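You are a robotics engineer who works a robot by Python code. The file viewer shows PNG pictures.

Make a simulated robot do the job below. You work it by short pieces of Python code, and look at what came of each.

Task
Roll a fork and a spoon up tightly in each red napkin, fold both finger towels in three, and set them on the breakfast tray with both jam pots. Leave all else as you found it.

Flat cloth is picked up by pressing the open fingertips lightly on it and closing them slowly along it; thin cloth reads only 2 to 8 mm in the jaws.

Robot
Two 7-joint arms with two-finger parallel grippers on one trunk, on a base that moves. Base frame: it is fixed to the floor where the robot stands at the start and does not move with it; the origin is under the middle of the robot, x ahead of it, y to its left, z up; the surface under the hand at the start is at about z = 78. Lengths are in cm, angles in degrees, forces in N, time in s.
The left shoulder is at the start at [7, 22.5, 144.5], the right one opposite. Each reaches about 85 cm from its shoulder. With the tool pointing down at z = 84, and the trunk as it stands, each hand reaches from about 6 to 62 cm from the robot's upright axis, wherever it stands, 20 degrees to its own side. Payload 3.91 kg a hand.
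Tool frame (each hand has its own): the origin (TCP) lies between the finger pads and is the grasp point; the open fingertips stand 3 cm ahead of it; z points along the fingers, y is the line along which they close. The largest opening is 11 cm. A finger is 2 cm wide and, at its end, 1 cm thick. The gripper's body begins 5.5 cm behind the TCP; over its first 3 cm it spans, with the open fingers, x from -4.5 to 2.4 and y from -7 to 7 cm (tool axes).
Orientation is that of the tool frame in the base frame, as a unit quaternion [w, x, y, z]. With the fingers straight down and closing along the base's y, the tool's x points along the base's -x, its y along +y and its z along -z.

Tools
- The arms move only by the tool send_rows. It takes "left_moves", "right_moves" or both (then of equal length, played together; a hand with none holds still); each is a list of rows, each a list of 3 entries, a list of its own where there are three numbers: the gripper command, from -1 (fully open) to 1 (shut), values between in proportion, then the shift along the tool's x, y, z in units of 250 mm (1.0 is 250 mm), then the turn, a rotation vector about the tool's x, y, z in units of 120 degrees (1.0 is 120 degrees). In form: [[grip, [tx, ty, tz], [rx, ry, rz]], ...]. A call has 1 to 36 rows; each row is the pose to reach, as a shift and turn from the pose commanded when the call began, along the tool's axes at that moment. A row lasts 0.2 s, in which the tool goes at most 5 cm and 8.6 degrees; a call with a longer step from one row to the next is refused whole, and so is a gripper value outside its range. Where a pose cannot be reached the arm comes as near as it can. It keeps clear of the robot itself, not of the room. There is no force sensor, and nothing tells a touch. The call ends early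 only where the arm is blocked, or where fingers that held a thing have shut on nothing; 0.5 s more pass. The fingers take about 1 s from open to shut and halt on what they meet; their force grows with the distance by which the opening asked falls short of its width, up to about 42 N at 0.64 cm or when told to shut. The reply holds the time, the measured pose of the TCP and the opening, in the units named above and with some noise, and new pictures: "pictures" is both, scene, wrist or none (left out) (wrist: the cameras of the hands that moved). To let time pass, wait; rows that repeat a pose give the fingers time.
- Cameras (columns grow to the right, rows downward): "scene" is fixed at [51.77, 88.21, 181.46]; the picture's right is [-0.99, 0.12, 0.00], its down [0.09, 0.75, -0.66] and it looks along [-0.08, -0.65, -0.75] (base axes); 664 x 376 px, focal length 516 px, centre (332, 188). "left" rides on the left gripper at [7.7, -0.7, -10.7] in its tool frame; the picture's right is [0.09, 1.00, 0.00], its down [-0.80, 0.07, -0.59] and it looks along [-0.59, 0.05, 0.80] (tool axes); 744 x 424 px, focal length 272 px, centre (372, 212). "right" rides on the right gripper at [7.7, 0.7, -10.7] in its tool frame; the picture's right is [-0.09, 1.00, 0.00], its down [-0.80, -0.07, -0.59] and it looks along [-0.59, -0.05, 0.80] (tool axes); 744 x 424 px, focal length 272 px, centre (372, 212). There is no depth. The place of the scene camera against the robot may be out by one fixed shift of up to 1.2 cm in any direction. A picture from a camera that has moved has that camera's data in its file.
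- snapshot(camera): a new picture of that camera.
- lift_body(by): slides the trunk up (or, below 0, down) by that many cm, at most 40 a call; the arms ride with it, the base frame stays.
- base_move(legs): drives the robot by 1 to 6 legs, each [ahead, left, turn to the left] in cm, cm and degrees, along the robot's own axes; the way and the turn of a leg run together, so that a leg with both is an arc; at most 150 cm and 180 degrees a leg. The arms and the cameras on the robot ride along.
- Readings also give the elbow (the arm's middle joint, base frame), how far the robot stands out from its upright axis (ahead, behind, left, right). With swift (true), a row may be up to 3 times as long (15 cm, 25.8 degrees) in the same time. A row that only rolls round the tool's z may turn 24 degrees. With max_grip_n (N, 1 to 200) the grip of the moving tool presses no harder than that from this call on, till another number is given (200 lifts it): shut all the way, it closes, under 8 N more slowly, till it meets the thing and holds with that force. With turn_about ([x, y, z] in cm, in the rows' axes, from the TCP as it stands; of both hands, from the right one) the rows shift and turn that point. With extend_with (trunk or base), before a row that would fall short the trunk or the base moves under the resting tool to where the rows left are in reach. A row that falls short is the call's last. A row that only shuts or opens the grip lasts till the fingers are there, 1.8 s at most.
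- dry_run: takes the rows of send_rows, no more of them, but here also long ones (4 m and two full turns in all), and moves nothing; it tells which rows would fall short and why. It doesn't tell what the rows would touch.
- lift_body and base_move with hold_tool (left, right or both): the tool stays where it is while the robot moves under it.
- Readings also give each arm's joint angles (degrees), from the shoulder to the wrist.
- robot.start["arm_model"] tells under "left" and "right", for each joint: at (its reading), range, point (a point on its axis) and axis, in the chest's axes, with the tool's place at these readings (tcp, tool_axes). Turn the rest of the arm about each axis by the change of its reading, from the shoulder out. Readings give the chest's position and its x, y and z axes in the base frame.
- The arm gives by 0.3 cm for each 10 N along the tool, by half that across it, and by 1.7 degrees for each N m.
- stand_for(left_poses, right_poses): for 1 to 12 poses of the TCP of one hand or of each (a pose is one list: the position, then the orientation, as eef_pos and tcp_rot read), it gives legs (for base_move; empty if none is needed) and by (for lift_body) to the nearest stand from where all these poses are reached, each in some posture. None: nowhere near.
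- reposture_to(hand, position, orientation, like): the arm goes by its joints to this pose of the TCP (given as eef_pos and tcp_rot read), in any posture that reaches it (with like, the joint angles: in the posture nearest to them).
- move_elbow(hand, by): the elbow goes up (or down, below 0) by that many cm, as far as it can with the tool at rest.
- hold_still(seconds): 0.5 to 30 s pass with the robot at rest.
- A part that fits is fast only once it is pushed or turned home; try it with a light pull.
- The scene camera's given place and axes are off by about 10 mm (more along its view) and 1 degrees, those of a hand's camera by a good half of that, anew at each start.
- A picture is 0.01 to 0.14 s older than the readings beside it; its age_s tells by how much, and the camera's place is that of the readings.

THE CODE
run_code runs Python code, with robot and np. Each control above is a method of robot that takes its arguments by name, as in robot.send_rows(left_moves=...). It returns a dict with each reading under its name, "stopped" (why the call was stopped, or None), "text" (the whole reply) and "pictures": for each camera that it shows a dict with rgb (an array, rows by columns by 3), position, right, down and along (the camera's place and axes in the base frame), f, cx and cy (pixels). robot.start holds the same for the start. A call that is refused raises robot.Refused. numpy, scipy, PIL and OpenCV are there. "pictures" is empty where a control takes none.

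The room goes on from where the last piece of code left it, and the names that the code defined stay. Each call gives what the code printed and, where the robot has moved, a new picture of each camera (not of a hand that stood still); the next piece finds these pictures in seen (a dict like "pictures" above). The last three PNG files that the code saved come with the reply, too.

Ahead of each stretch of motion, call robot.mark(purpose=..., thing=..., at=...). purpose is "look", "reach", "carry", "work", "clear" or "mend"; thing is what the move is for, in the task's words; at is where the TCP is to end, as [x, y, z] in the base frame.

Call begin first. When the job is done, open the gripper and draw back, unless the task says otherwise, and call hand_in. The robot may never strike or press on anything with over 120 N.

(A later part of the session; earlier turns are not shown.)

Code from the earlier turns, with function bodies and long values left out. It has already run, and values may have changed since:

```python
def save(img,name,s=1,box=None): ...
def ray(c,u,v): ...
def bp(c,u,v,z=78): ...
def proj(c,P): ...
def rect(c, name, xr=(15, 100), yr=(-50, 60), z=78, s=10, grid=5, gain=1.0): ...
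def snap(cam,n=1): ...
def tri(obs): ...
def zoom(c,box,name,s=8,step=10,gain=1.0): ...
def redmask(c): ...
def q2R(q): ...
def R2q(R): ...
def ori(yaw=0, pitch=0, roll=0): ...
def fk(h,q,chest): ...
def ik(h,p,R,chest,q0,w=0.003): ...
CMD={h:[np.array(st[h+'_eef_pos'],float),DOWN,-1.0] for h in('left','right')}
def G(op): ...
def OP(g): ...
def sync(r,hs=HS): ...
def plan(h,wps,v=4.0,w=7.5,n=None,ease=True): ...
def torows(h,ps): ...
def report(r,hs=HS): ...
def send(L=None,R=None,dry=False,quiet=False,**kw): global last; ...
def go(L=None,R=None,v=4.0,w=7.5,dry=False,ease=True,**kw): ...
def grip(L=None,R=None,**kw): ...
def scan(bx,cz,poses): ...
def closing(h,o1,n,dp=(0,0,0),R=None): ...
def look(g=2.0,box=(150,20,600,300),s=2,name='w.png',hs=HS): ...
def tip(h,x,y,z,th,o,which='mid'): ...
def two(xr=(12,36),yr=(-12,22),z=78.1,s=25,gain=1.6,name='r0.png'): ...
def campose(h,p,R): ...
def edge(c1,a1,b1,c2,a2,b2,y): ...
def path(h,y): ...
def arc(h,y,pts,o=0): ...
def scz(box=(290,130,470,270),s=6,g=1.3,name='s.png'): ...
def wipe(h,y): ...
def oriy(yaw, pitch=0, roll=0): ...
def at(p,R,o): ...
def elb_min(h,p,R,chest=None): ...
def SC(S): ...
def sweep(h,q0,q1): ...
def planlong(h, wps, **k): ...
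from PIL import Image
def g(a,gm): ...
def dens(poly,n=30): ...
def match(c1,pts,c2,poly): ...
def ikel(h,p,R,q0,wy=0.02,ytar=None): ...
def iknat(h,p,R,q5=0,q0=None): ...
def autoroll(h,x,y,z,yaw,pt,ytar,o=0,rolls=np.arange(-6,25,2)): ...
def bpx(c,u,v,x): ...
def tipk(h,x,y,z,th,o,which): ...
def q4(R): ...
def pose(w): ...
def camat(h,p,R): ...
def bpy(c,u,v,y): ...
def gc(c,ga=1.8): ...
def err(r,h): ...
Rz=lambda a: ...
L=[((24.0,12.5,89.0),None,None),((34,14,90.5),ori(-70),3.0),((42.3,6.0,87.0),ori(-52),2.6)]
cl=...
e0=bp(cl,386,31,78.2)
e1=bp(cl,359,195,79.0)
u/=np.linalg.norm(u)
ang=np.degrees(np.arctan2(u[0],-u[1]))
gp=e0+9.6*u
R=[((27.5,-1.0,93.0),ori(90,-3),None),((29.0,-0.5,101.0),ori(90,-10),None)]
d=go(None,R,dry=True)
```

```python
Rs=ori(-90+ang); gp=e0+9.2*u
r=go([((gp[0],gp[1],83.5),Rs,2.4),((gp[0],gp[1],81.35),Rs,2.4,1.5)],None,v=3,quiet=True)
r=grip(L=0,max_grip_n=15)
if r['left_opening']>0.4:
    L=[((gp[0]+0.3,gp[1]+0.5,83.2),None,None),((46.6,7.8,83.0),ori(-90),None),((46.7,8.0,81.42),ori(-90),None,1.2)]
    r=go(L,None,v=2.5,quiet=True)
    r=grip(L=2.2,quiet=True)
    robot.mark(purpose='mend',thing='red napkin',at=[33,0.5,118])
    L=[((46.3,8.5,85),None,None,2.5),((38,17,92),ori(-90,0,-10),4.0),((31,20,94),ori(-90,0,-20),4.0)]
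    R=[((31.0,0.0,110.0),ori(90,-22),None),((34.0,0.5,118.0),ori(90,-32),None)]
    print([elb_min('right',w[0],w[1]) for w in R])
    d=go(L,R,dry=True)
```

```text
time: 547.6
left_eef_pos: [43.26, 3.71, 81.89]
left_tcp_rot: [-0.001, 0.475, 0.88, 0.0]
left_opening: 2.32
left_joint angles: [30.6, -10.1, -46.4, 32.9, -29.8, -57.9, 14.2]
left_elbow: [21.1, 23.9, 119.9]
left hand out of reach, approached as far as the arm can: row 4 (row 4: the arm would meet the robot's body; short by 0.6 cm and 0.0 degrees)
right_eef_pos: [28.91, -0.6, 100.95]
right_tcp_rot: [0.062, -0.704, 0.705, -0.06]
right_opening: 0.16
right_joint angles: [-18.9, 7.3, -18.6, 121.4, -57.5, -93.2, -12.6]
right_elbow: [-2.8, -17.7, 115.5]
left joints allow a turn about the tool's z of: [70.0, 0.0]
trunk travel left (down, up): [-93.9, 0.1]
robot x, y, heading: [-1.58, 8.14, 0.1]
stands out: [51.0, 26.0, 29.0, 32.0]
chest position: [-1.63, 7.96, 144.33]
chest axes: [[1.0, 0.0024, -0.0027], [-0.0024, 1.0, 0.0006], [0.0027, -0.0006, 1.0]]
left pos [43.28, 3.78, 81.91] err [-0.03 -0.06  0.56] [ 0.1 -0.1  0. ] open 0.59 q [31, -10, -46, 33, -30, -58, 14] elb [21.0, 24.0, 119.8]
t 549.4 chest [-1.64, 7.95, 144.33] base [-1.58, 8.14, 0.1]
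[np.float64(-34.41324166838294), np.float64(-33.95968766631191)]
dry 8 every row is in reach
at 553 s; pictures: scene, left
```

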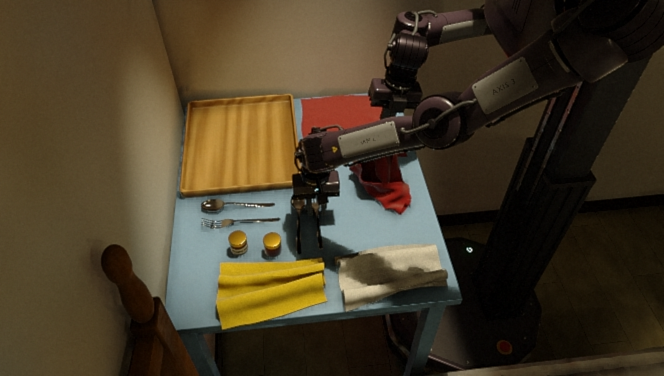

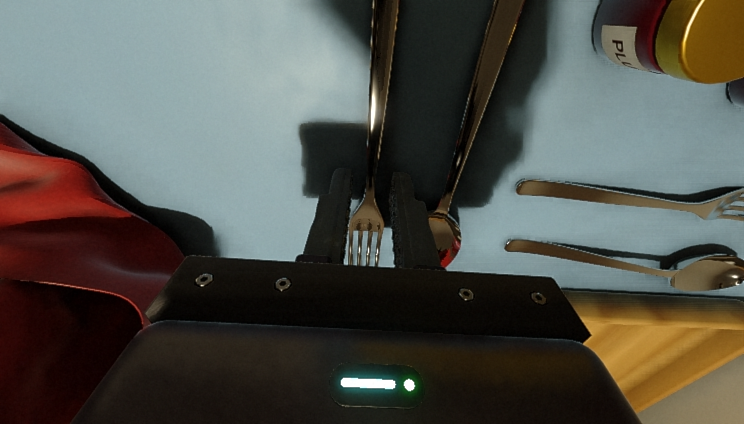

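```python
r=go(L,R,v=4)
robot.hold_still(seconds=1.0)
S=scz((290,40,470,250),5); cl=snap('left',2); Image.fromarray(g(cl['rgb'],1.8)).resize((1116,636)).save('a.png')
```

```text
left pos [30.93, 20.02, 94.52] err [-0.07  0.02  0.52] [ 0.2 -0.2  0.1] open 3.94 q [5, 39, -35, 105, -69, -38, 21] elb [8.8, 48.4, 120.5]
right pos [33.91, 0.47, 117.94] err [-0.09 -0.03 -0.06] [ 0.2 -0.1  0.1] open 0.18 q [2, 27, -42, 142, -11, -102, -31] elb [7.4, -26.9, 117.1]
t 556.4 chest [-1.68, 8.1, 144.34] base [-1.58, 8.14, 0.1]
at 558 s; pictures: scene, right, left, s.png, a.png
```

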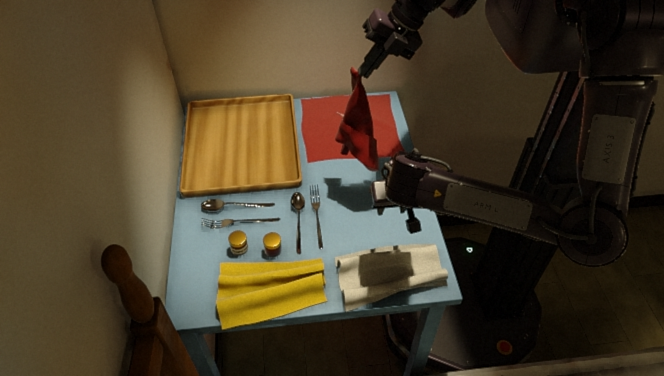

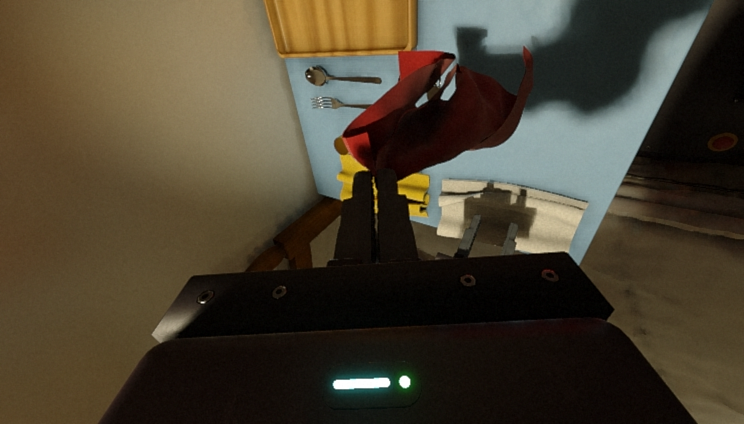

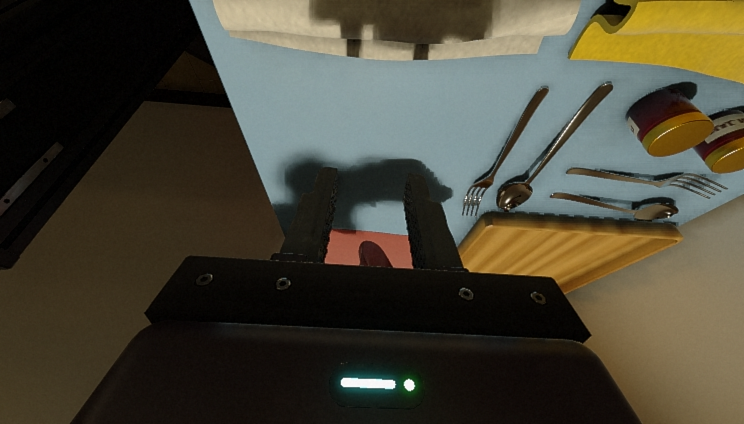

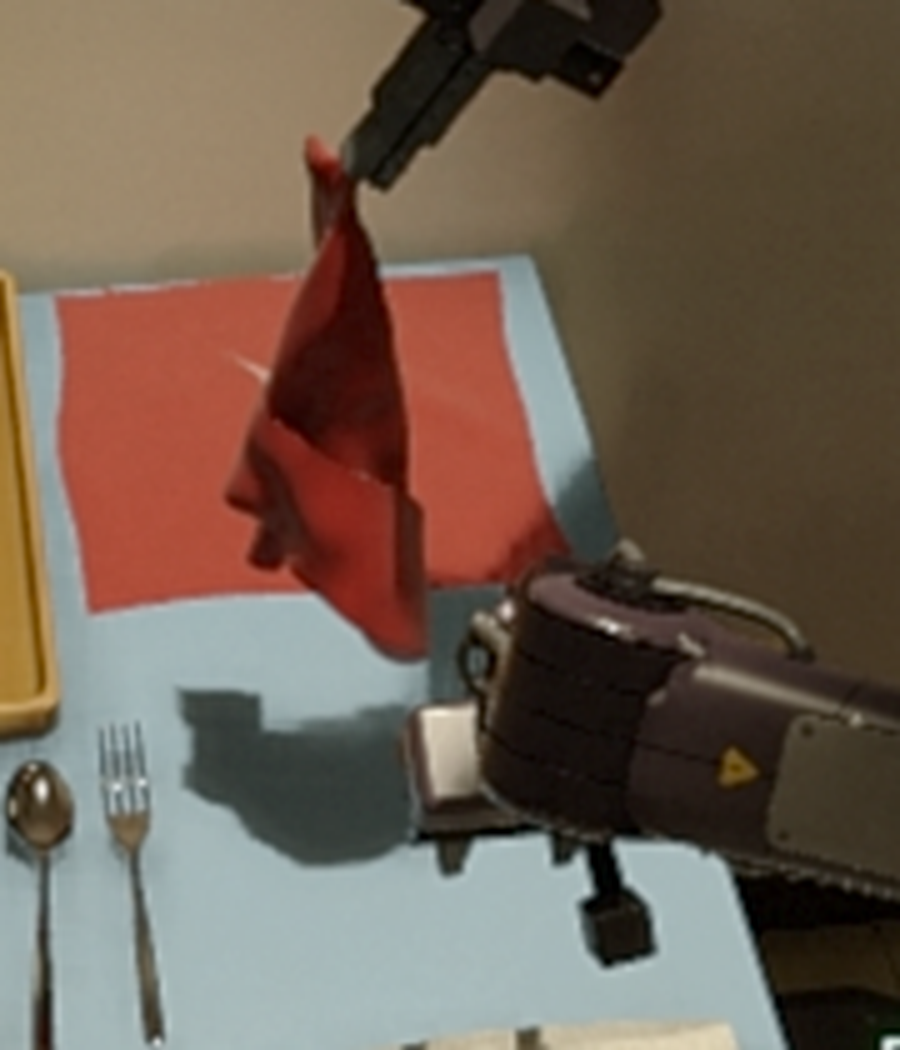

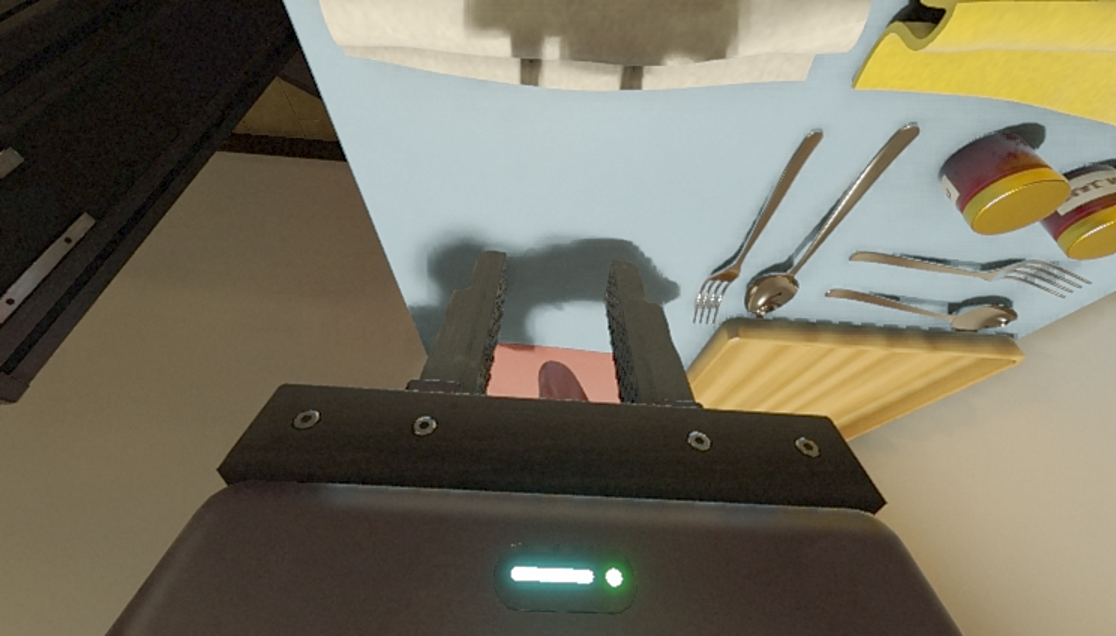

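```python
sync(r,['left']); CMD['left'][1]=ori(-90,0,-20); CMD['left'][0]=np.array([31,20,94.55])
S=snap('scene',2); zoom(gc(S,1.8),(320,55,400,180),'c.png',9)
cr=snap('right',1); zoom(gc(cr,2.2),(330,30,550,200),'b.png',5)
```

```text
at 559 s; pictures: c.png, b.png
```

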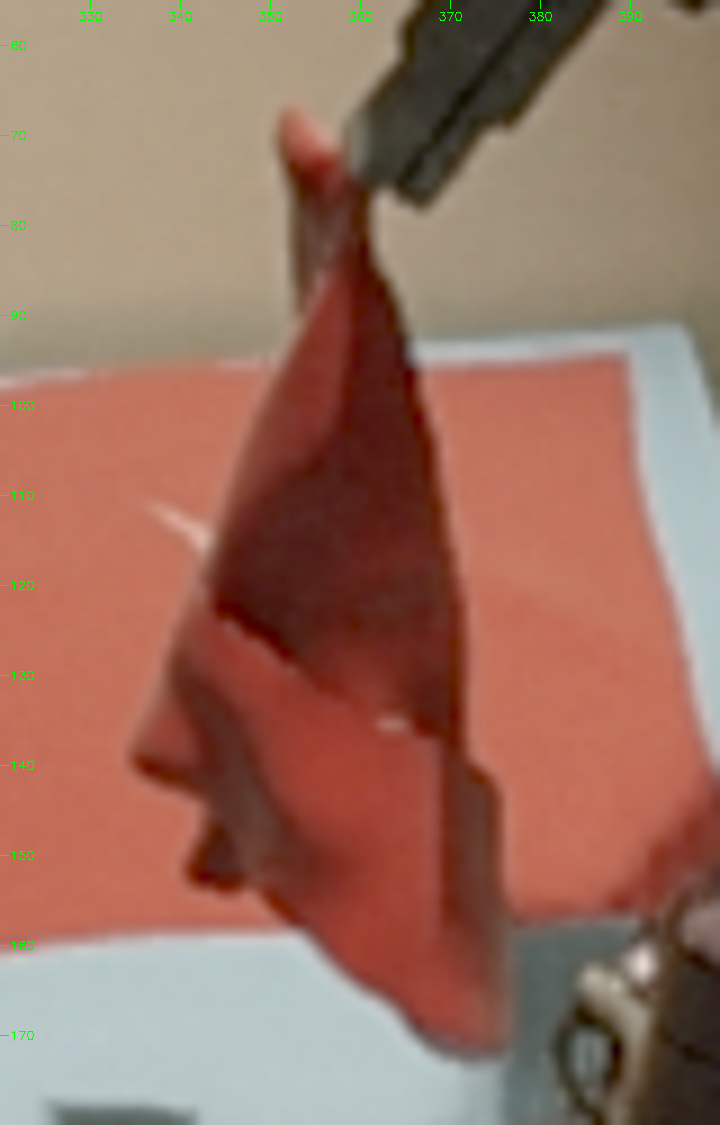

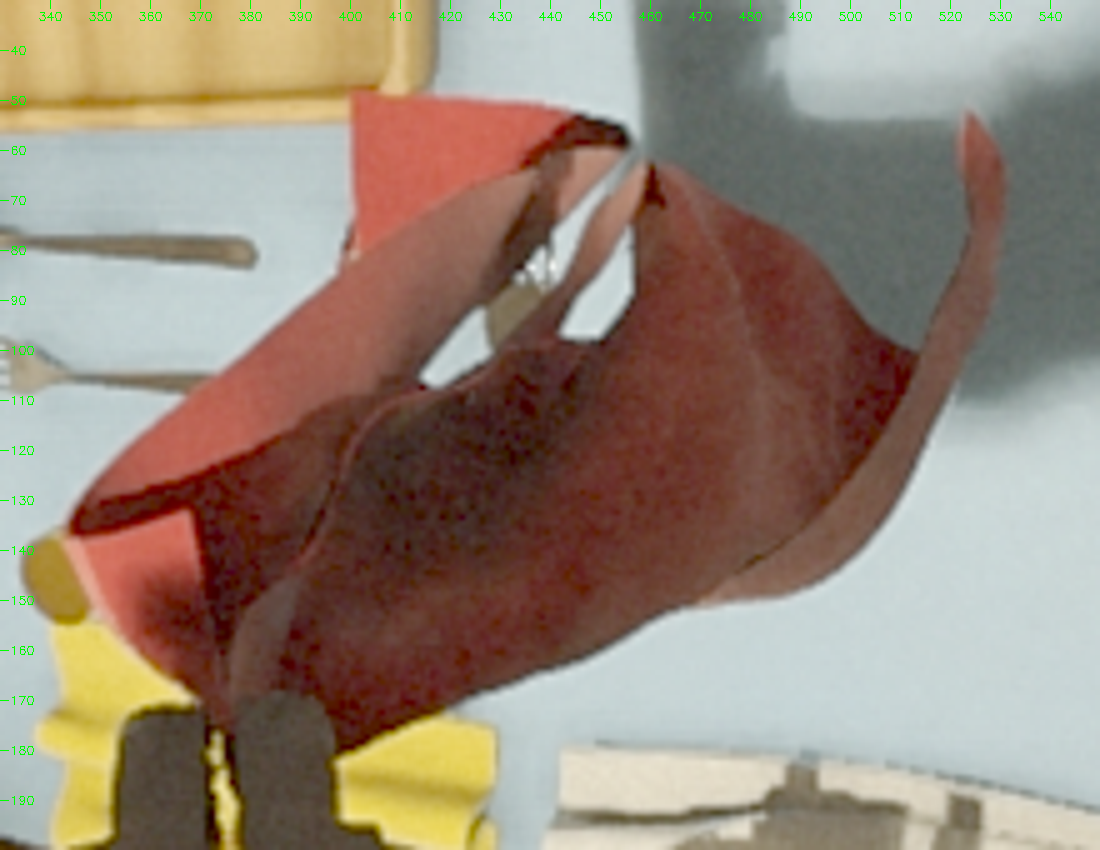

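```python
Sc=SC(S)
cands={'spike':(336,111),'flapTL':(343,122),'flapTR':(370,137),'R2':(375,143),'low':(372,172),'L1':(334.5,139),'L2':(341,152),'L3':(347,153)}
for nm,uv in {'a':(401,48),'b':(455,57),'c':(461,62),'d':(523,52),'e':(470,150),'f':(343,136),'g':(450,98),'h':(414,107)}.items():
    out=[]
    for k,s_ in cands.items():
        p_,e=tri([(cr,*uv),(Sc,*s_)]); out.append((round(float(np.abs(e).sum()),1),k,np.round(p_,1).tolist()))
    print(nm,sorted(out)[:3])
```

```text
a [(1.9, 'spike', [40.3, -4.3, 102.1]), (29.1, 'L1', [42.1, -2.9, 95.7]), (29.8, 'flapTL', [39.9, -3.5, 100.3])]
b [(0.1, 'L2', [39.2, -1.9, 90.8]), (12.3, 'L3', [38.4, -1.6, 90.9]), (19.5, 'flapTL', [37.7, -3.4, 98.7])]
c [(5.0, 'L3', [38.1, -1.3, 91.0]), (7.0, 'L2', [38.8, -1.5, 90.9]), (26.0, 'flapTL', [37.4, -3.1, 98.8])]
d [(2.8, 'flapTR', [31.8, -2.8, 94.2]), (10.5, 'R2', [31.2, -2.3, 92.6]), (13.7, 'low', [32.0, -1.0, 83.7])]
e [(0.9, 'flapTR', [33.6, 4.6, 101.2]), (13.6, 'R2', [33.2, 5.2, 100.1]), (16.9, 'low', [34.3, 8.2, 93.9])]
f [(24.4, 'spike', [42.0, 2.0, 108.3]), (50.7, 'flapTL', [41.6, 3.0, 107.0]), (51.5, 'L1', [43.9, 4.6, 103.9])]
g [(0.8, 'L3', [38.3, 1.9, 94.0]), (11.1, 'L2', [39.0, 1.7, 93.9]), (29.3, 'flapTL', [37.6, -0.5, 101.0])]
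h [(2.4, 'flapTL', [39.1, 0.4, 102.6]), (4.3, 'L1', [41.1, 1.7, 98.6]), (17.9, 'L2', [40.9, 2.8, 96.2])]
at 559 s; pictures: none, as the robot has not moved
```

```python
robot.mark(purpose='mend',thing='red napkin',at=[31,-11,88])
R=[((31.5,6.0,111.0),ori(90,-24),None),((31.0,5.0,104.0),ori(90,-14),None),((31.0,-4.0,95.0),ori(90,-4),None),((31.0,-11.0,87.5),ori(90,0),None)]
L=[((31,24,95),ori(-90,0,-15),4.0),((32,22,94),ori(-90,0,-10),4.0),((33,14,91),ori(-90,0,0),4.0)]
d=go(L,R,dry=True)
if 'every' in d['text']:
    r=go(L,R,v=3.5)
    cl=snap('left',2); S=snap('scene',3); Sc=SC(S)
    a=rect(gc(cl),None,(16,48),(-16,20),79,20,2); b=rect(gc(Sc,1.3),None,(16,48),(-16,20),79,20,2)
    Image.fromarray(np.hstack([a,b])).save('r.png')
```

```text
dry 11 right hand would fall short: row 1, 2, 3 (row 1: the arm would meet the robot's body; short by 2.4 cm and 1.0 degrees; another posture of the arm reaches the last pose; with extend_with the robot looks for a place from which the rows are in reach)
at 559 s; pictures: scene
```

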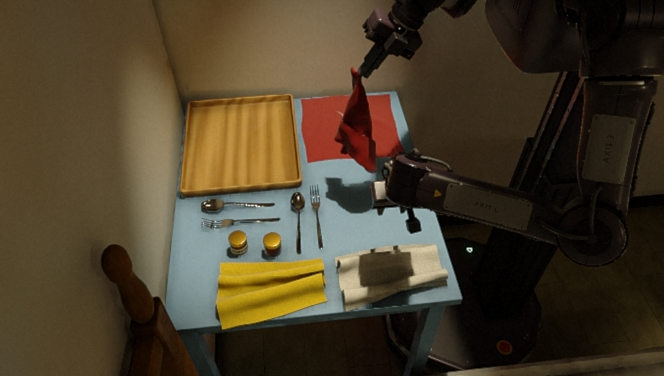

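```python
R=[((33.5,1.0,111.0),ori(90,-28),None),((32.0,2.5,104.0),ori(90,-18),None),((31.5,-4.0,95.0),ori(90,-6),None),((31.5,-12.0,87.5),ori(90,0),None)]
d=go(L,R,dry=True)
if 'every' in d['text']:
    r=go(L,R,v=3.5)
    cl=snap('left',2); S=snap('scene',3); Sc=SC(S)
    a=rect(gc(cl),None,(16,48),(-16,20),79,20,2); b=rect(gc(Sc,1.3),None,(16,48),(-16,20),79,20,2)
    Image.fromarray(np.hstack([a,b])).save('r.png')
```

```text
dry 11 every row is in reach
left pos [32.97, 13.99, 91.0] err [-0.03 -0.01  0.  ] [-0.2  0.1 -0.2] open 3.94 q [24, 21, -56, 86, -79, -58, 39] elb [17.5, 39.6, 118.6]
right pos [31.46, -12.04, 87.46] err [-0.04 -0.04 -0.04] [ 0.1 -0.4  0.2] open 0.16 q [-19, 7, -4, 98, -25, -77, -60] elb [-2.8, -17.9, 115.5]
t 562.6 chest [-1.66, 8.02, 144.34] base [-1.58, 8.14, 0.1]
at 563 s; pictures: scene, right, left, r.png
```

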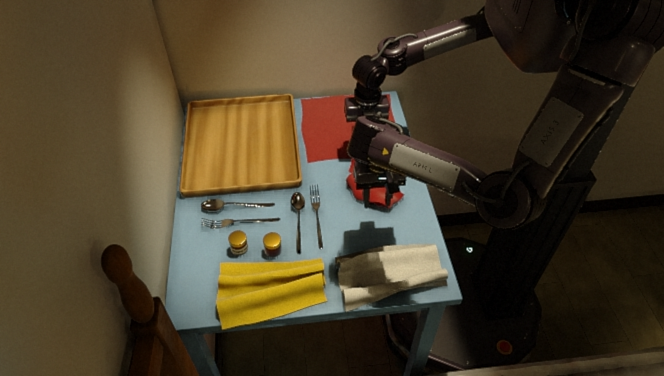

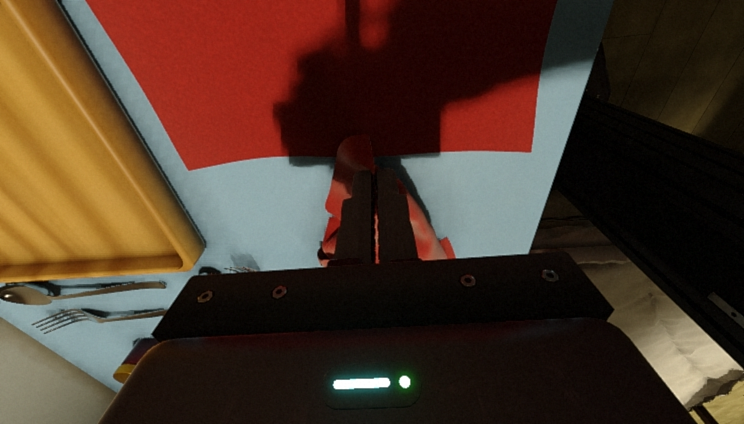

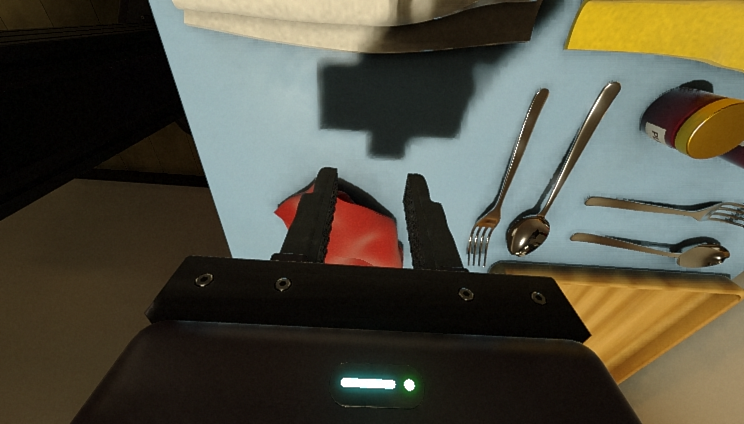

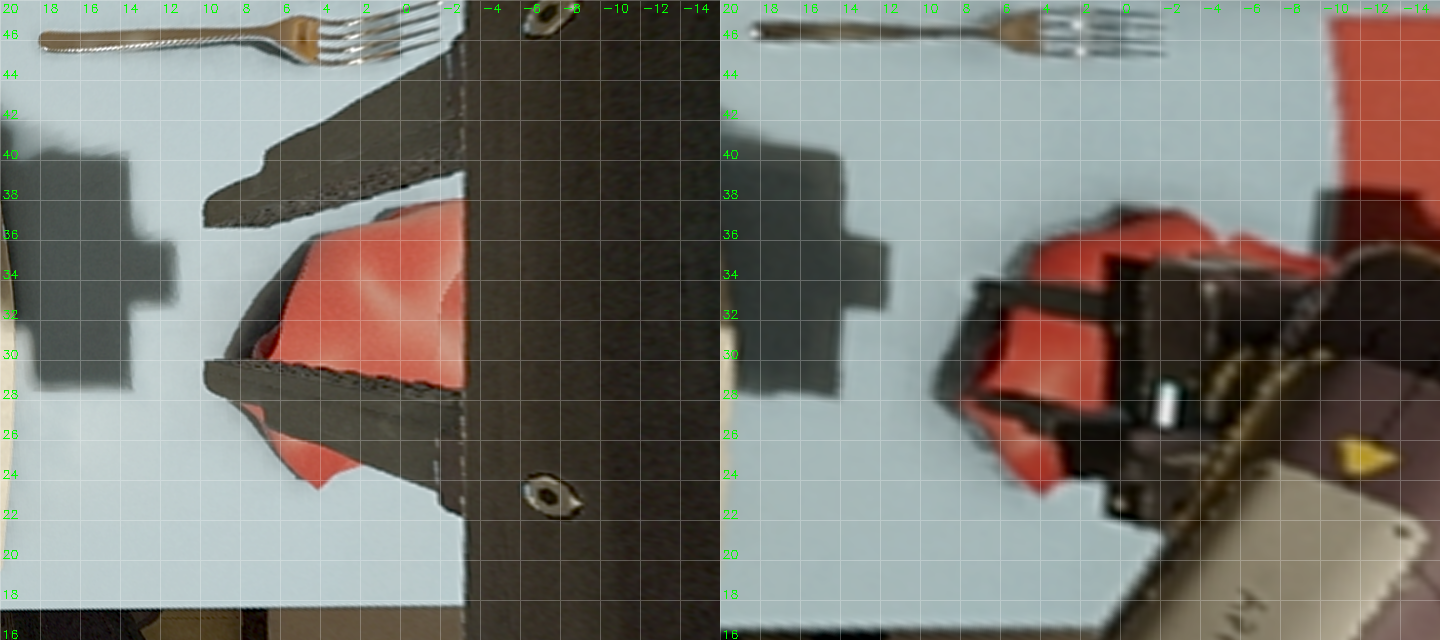

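```python
r=go([((31.5,4.0,89.0),ori(-90),6.0)],None,v=3.5)
cl=snap('left',3); zoom(gc(cl,2.0),(230,60,510,280),'a.png',4)
a=rect(gc(cl),'r.png',(20,42),(-14,12),80,30,2)
```

```text
left pos [31.48, 3.92, 89.01] err [-0.02 -0.08  0.01] [ 0.2  0.  -0.1] open 6.05 q [26, 6, -63, 72, -70, -63, 38] elb [18.9, 31.8, 117.7]
t 564.0 chest [-1.65, 7.95, 144.34] base [-1.58, 8.14, 0.1]
at 564 s; pictures: scene, left, a.png, r.png
```

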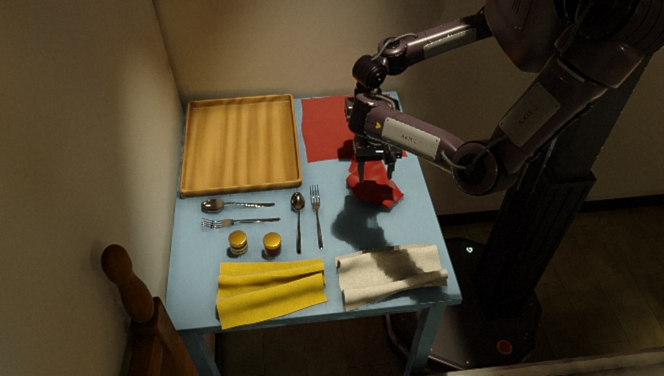

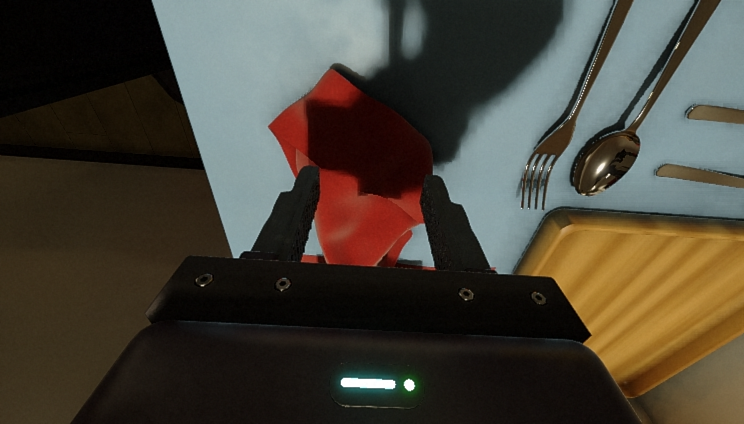

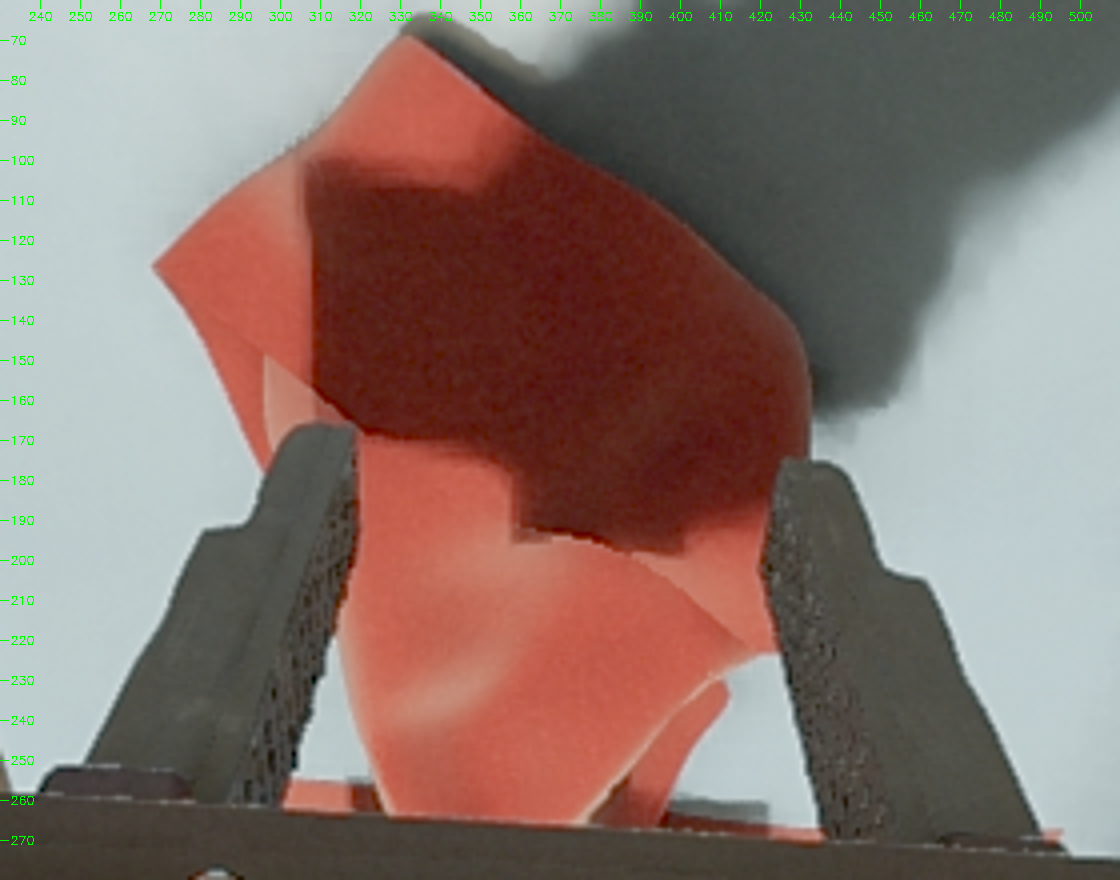

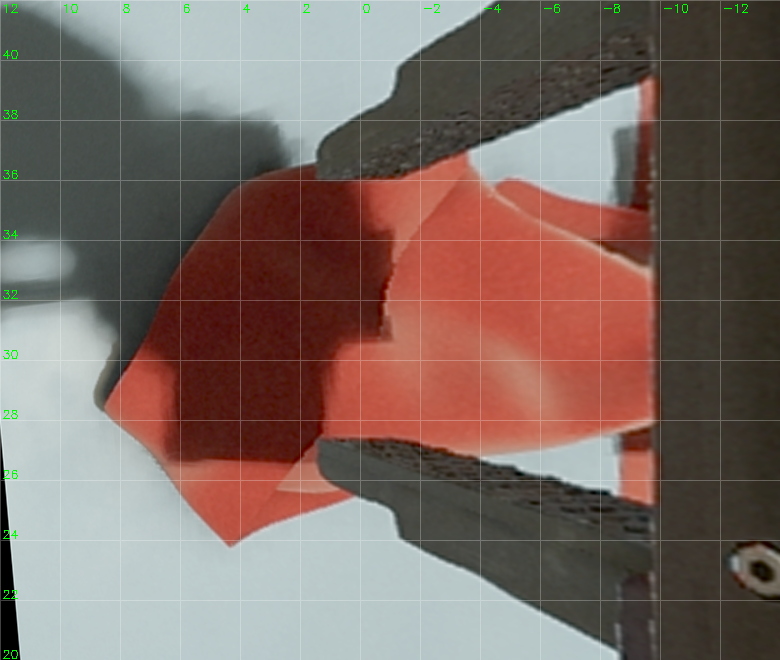

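```python
r=go([tip('left',32.8,1.2,82.0,0,4.0),tip('left',32.8,1.0,78.05,0,4.0)+(1.5,)],[((31.5,-12.0,86.0),None,None)],v=3)
r=grip(L=0,max_grip_n=30)
if r['left_opening']>0.1:
    r=go([((32.5,2.0,84.0),None,None),((31.0,5.5,86.5),None,None)],None,v=1.5)
    print(np.round(err(r,'right'),2),r['right_opening'])
S=scz((310,120,440,250),7); look(2.0,(200,60,560,300),2)
```

```text
left pos [32.7, 0.83, 81.38] err [-0.1  -0.17  0.33] [-0.1  0.2 -0.2] open 4.03 q [30, -4, -73, 49, -48, -51, 21] elb [20.3, 26.9, 118.8]
right pos [31.36, -12.01, 85.99] err [-0.14 -0.01 -0.01] [ 0.3 -0.   0.1] open 0.16 q [-18, 8, -5, 95, -24, -75, -60] elb [-2.2, -18.2, 115.4]
t 566.4 chest [-1.79, 7.95, 144.34] base [-1.58, 8.14, 0.1]
left pos [32.92, 0.73, 81.42] err [ 0.12 -0.27  0.37] [ 0.1 -0.2 -0.2] open 0.34 q [30, -4, -74, 49, -47, -51, 21] elb [20.29, 26.8, 118.8]
t 569.1 chest [-1.7, 7.92, 144.34] base [-1.58, 8.14, 0.1]
left pos [30.91, 5.25, 86.58] err [-0.09 -0.25  0.08] [-0.4  0.1 -0.2] open 0.31 q [25, 9, -66, 72, -62, -60, 32] elb [18.4, 33.3, 117.6]
t 571.0 chest [-1.67, 7.96, 144.34] base [-1.58, 8.14, 0.1]
[-0.03  0.19 -0.03] 0.16
at 571 s; pictures: scene, right, left, s.png, w.png
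```

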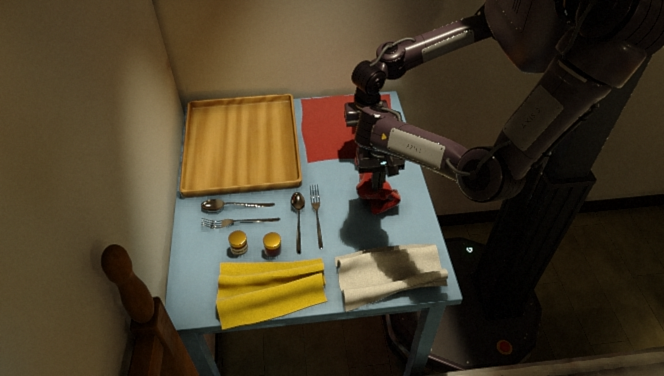

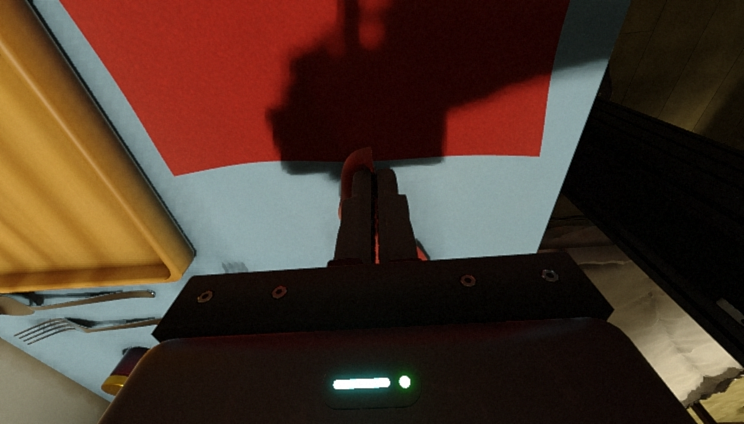

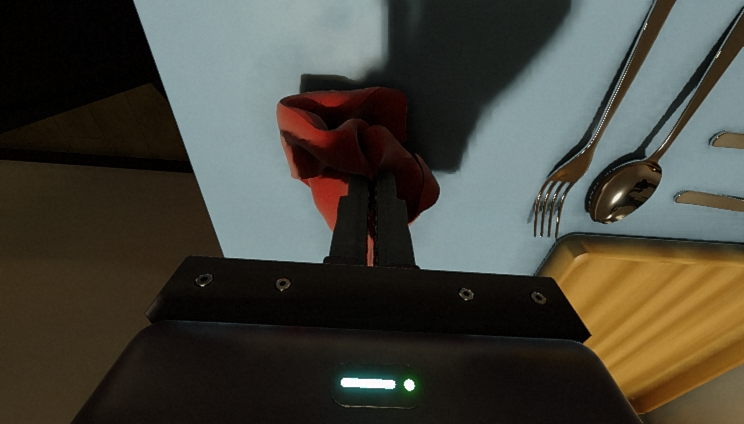

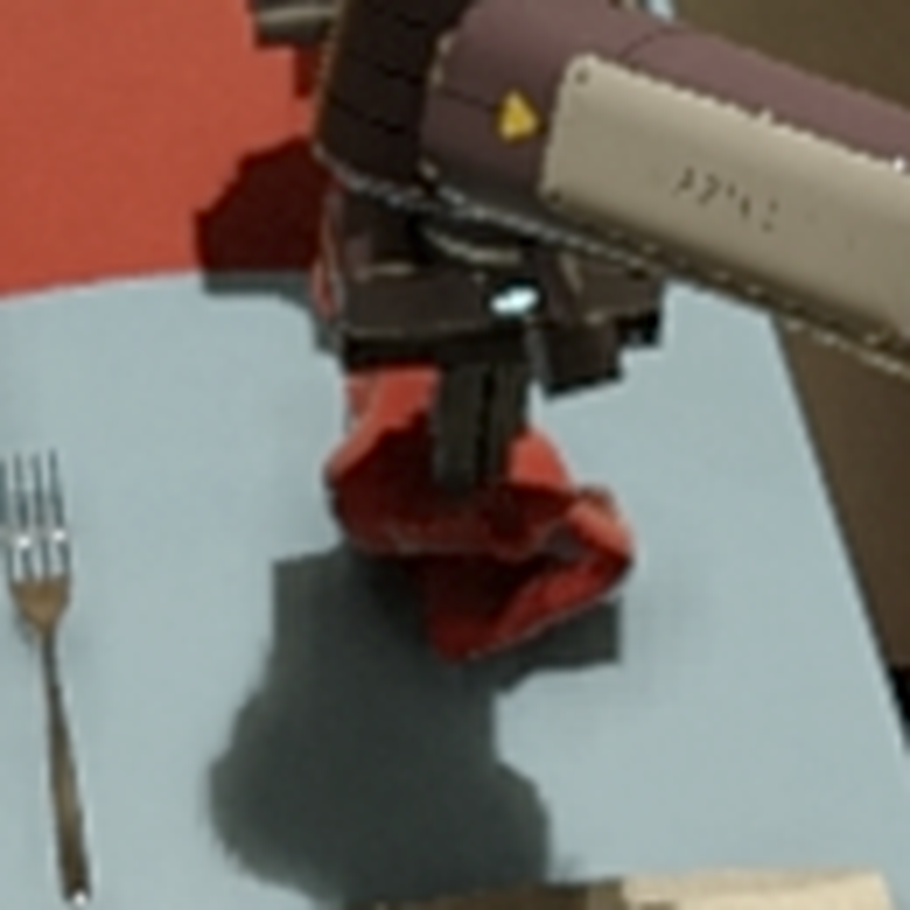

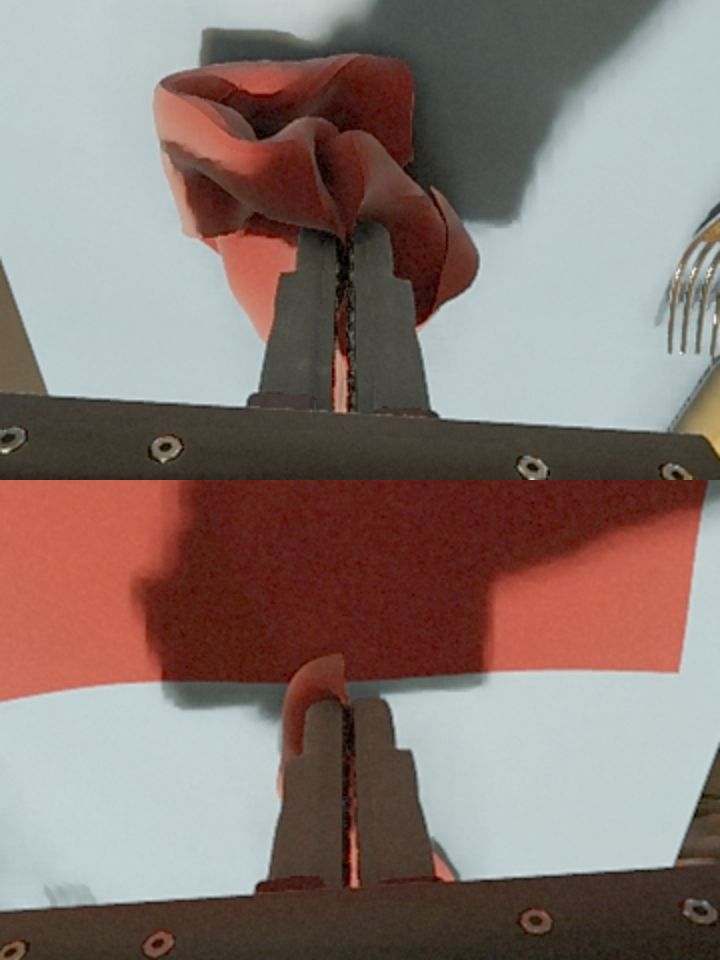

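```python
r=go([((31.5,3.5,83.0),None,None)],None,v=2,quiet=True)
r=grip(L=4.5,quiet=True)
r=go([((31.3,4.5,89.0),None,6.0)],[((31.5,-10.5,88.0),None,None)],v=3)
cl=snap('left',3); zoom(gc(cl,2.2),(230,30,510,280),'a.png',4)
a=rect(gc(cl,2.2),'r.png',(20,42),(-14,12),80,30,2)
```

```text
left pos [31.25, 4.45, 88.94] err [-0.05 -0.05 -0.06] [ 0.  -0.2 -0.2] open 6.08 q [25, 7, -63, 74, -70, -63, 37] elb [18.6, 32.4, 117.7]
right pos [31.44, -10.57, 87.95] err [-0.06 -0.07 -0.05] [0.2 0.1 0.2] open 0.16 q [-19, 7, -6, 99, -24, -79, -59] elb [-2.6, -17.7, 115.5]
t 574.6 chest [-1.66, 7.95, 144.41] base [-1.58, 8.14, 0.1]
at 575 s; pictures: scene, right, left, a.png, r.png
```

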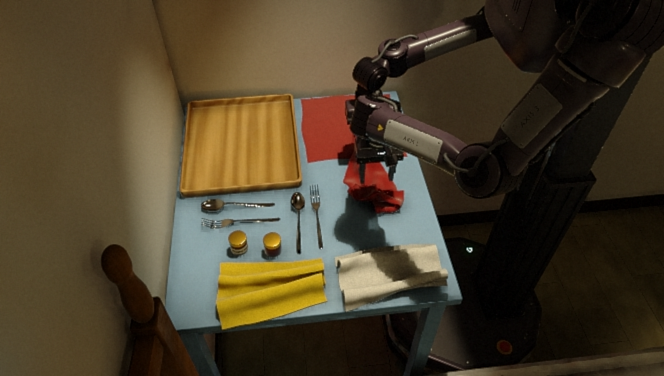

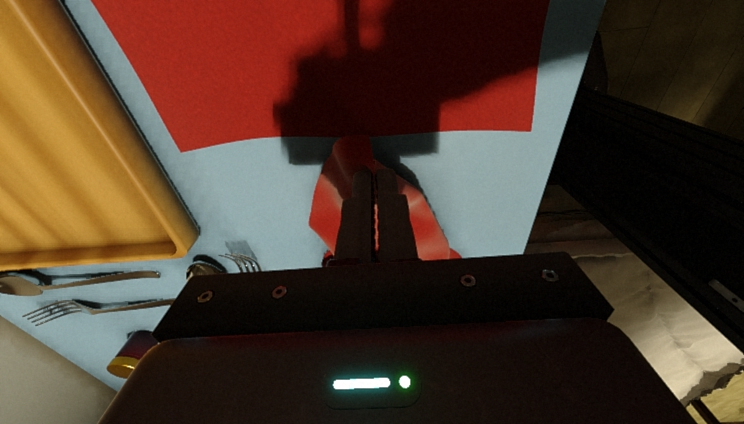

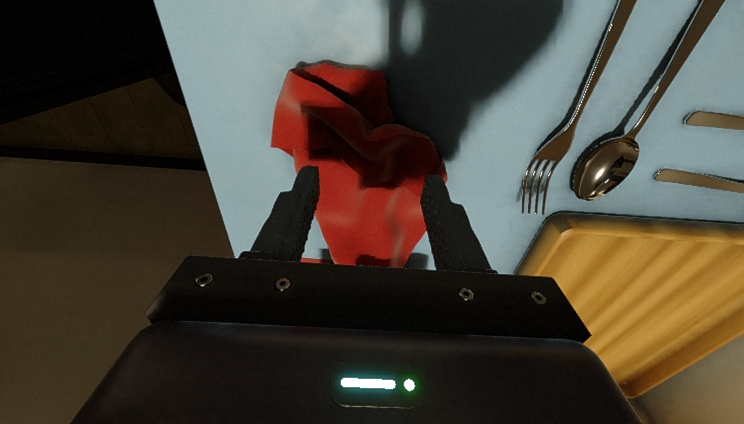

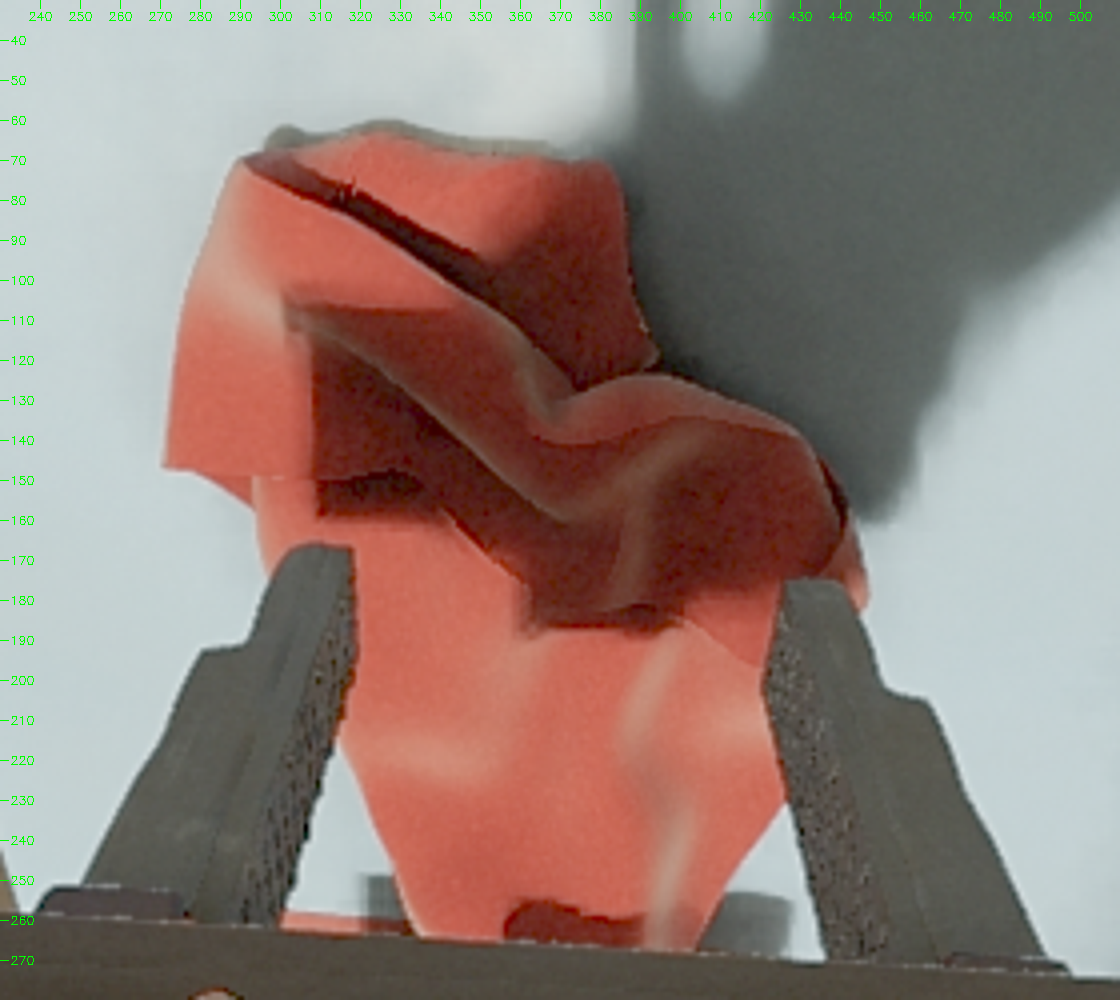

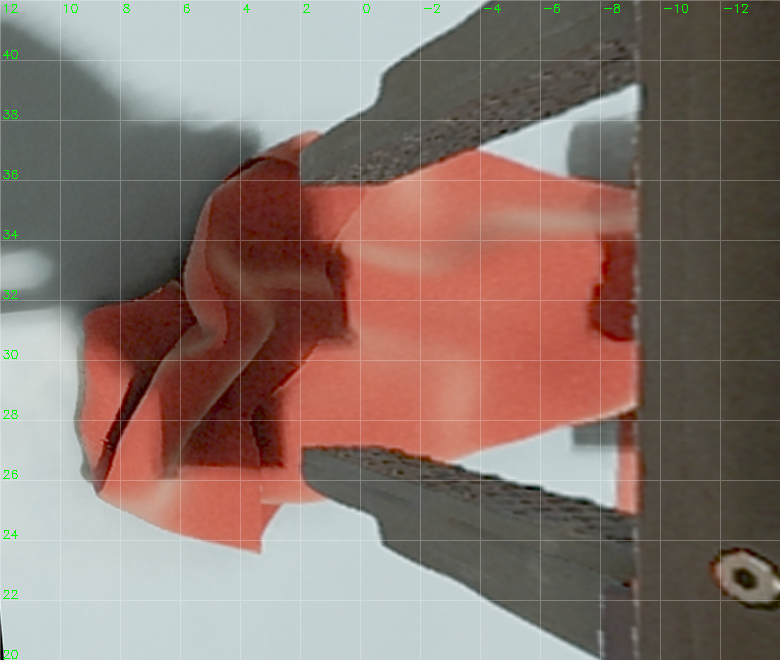

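```python
cl0=cl
r=go([((26.0,4.8,85.0),ori(-90),3.2)],None,v=3)
cl=snap('left',3); zoom(gc(cl,2.4),(290,70,520,280),'a.png',5)
```

```text
left pos [25.96, 4.72, 85.02] err [-0.04 -0.08  0.02] [ 0.1 -0.2 -0.2] open 3.17 q [22, 10, -72, 76, -57, -61, 34] elb [16.6, 34.1, 117.0]
t 576.0 chest [-1.69, 7.98, 144.41] base [-1.58, 8.14, 0.1]
at 576 s; pictures: scene, left, a.png
```

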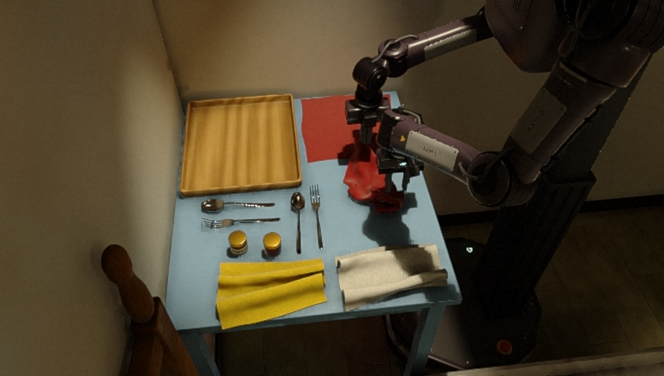

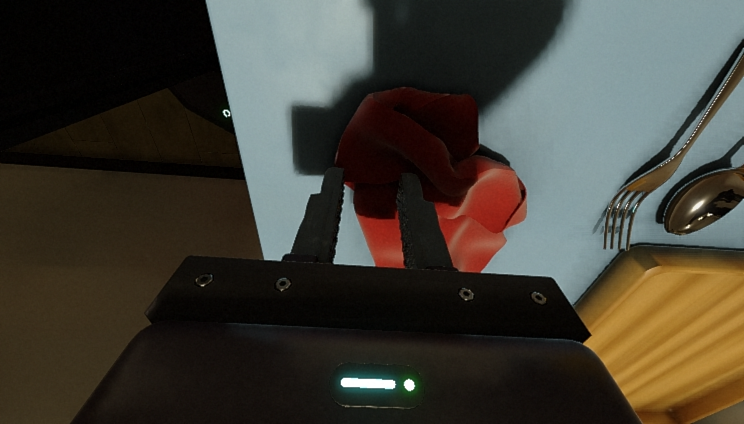

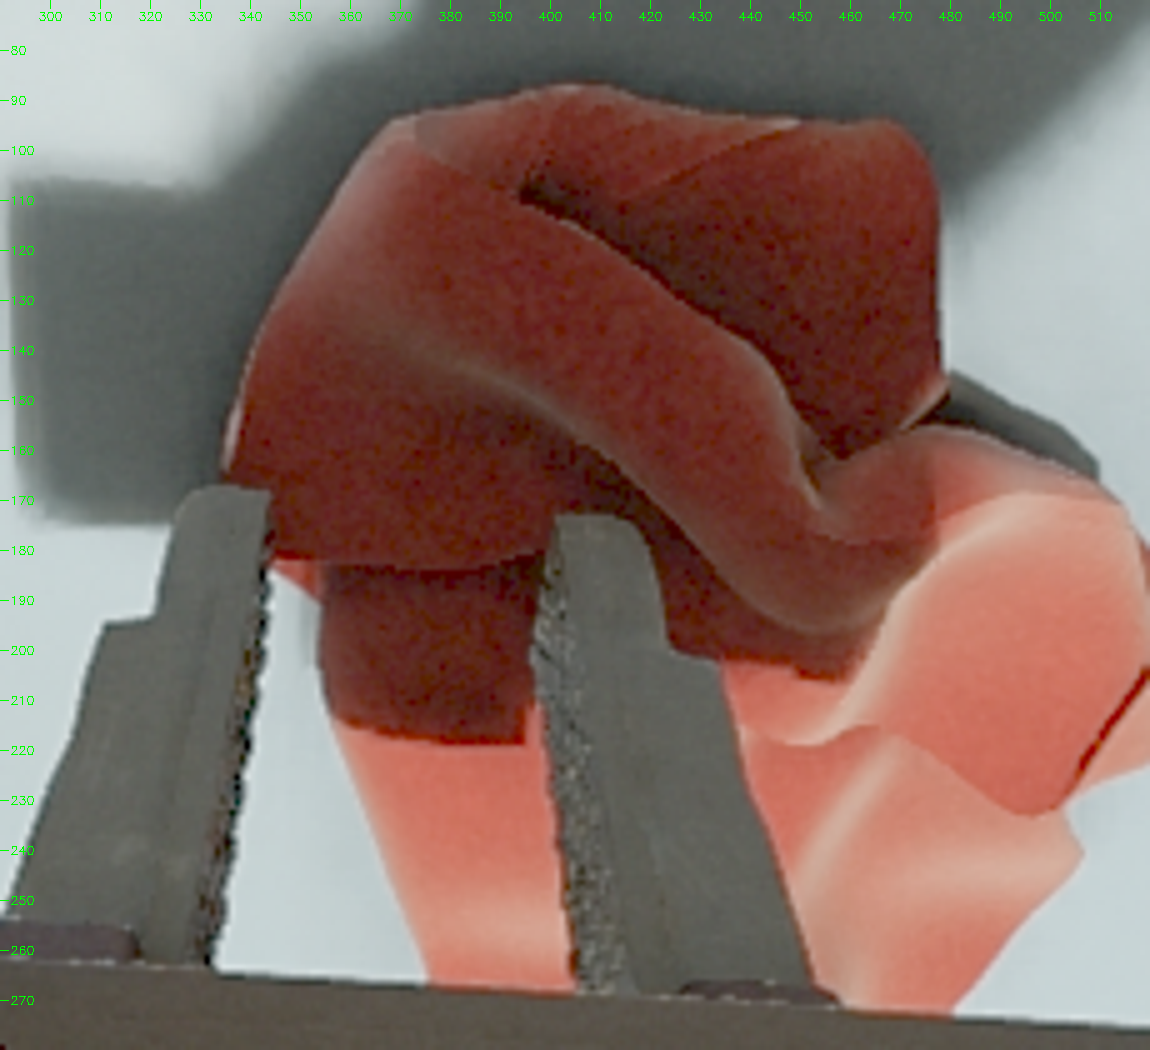

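```python
for nm,a_,b_ in [('fold end',(291,70),(372,94)),('edge/sheet',(293.5,149),(354,182.5)),('ridge end',(302,110),(358,137)),('low edge',(293,156),(354,190)),('front bit',(394,119),(479,147)),('edge dip',(398,184),(465,215))]:
    p_,e=tri([(cl0,*a_),(cl,*b_)]); print(nm,np.round(p_,2),e)
```

```text
fold end [25.54  8.81 79.75] [array([ 0.2, -1.3]), array([-0.4,  1.5])]
edge/sheet [24.82  2.54 78.46] [array([-0.4,  0.8]), array([ 0.5, -0.9])]
ridge end [24.87  4.55 74.67] [array([-0.5,  1.3]), array([ 0.6, -1.5])]
low edge [24.85  2.13 78.87] [array([-0.3,  0.6]), array([ 0.3, -0.6])]
front bit [32.75  5.98 78.96] [array([ 0.4, -1.1]), array([-0.6,  1.3])]
edge dip [34.04 -0.35 77.72] [array([ 0.2, -0.4]), array([-0.3,  0.5])]
at 576 s; pictures: none, as the robot has not moved
```

```python
r=go([tip('left',25.9,4.1,78.42,0,3.2)+(1.2,)],None,v=2)
r=grip(L=0,max_grip_n=30)
if r['left_opening']>0.1:
    r=go([((25.8,4.5,84.0),None,None),((25.5,7.0,88.0),None,None)],None,v=1.8)
S=scz((310,120,440,250),7); look(2.0,(200,40,560,300),2)
```

```text
left pos [25.86, 4.08, 81.43] err [-0.04 -0.02  0.01] [ 0.1 -0.1 -0.2] open 3.17 q [23, 8, -78, 68, -47, -56, 28] elb [17.2, 32.7, 117.0]
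t 577.2 chest [-1.7, 7.96, 144.41] base [-1.58, 8.14, 0.1]
left pos [25.86, 4.09, 81.37] err [-0.04 -0.01 -0.05] [ 0.   0.  -0.1] open 0.0 q [23, 8, -78, 68, -47, -56, 28] elb [17.2, 32.7, 117.0]
t 579.6 chest [-1.7, 7.98, 144.41] base [-1.58, 8.14, 0.1]
at 580 s; pictures: scene, left, s.png, w.png
```

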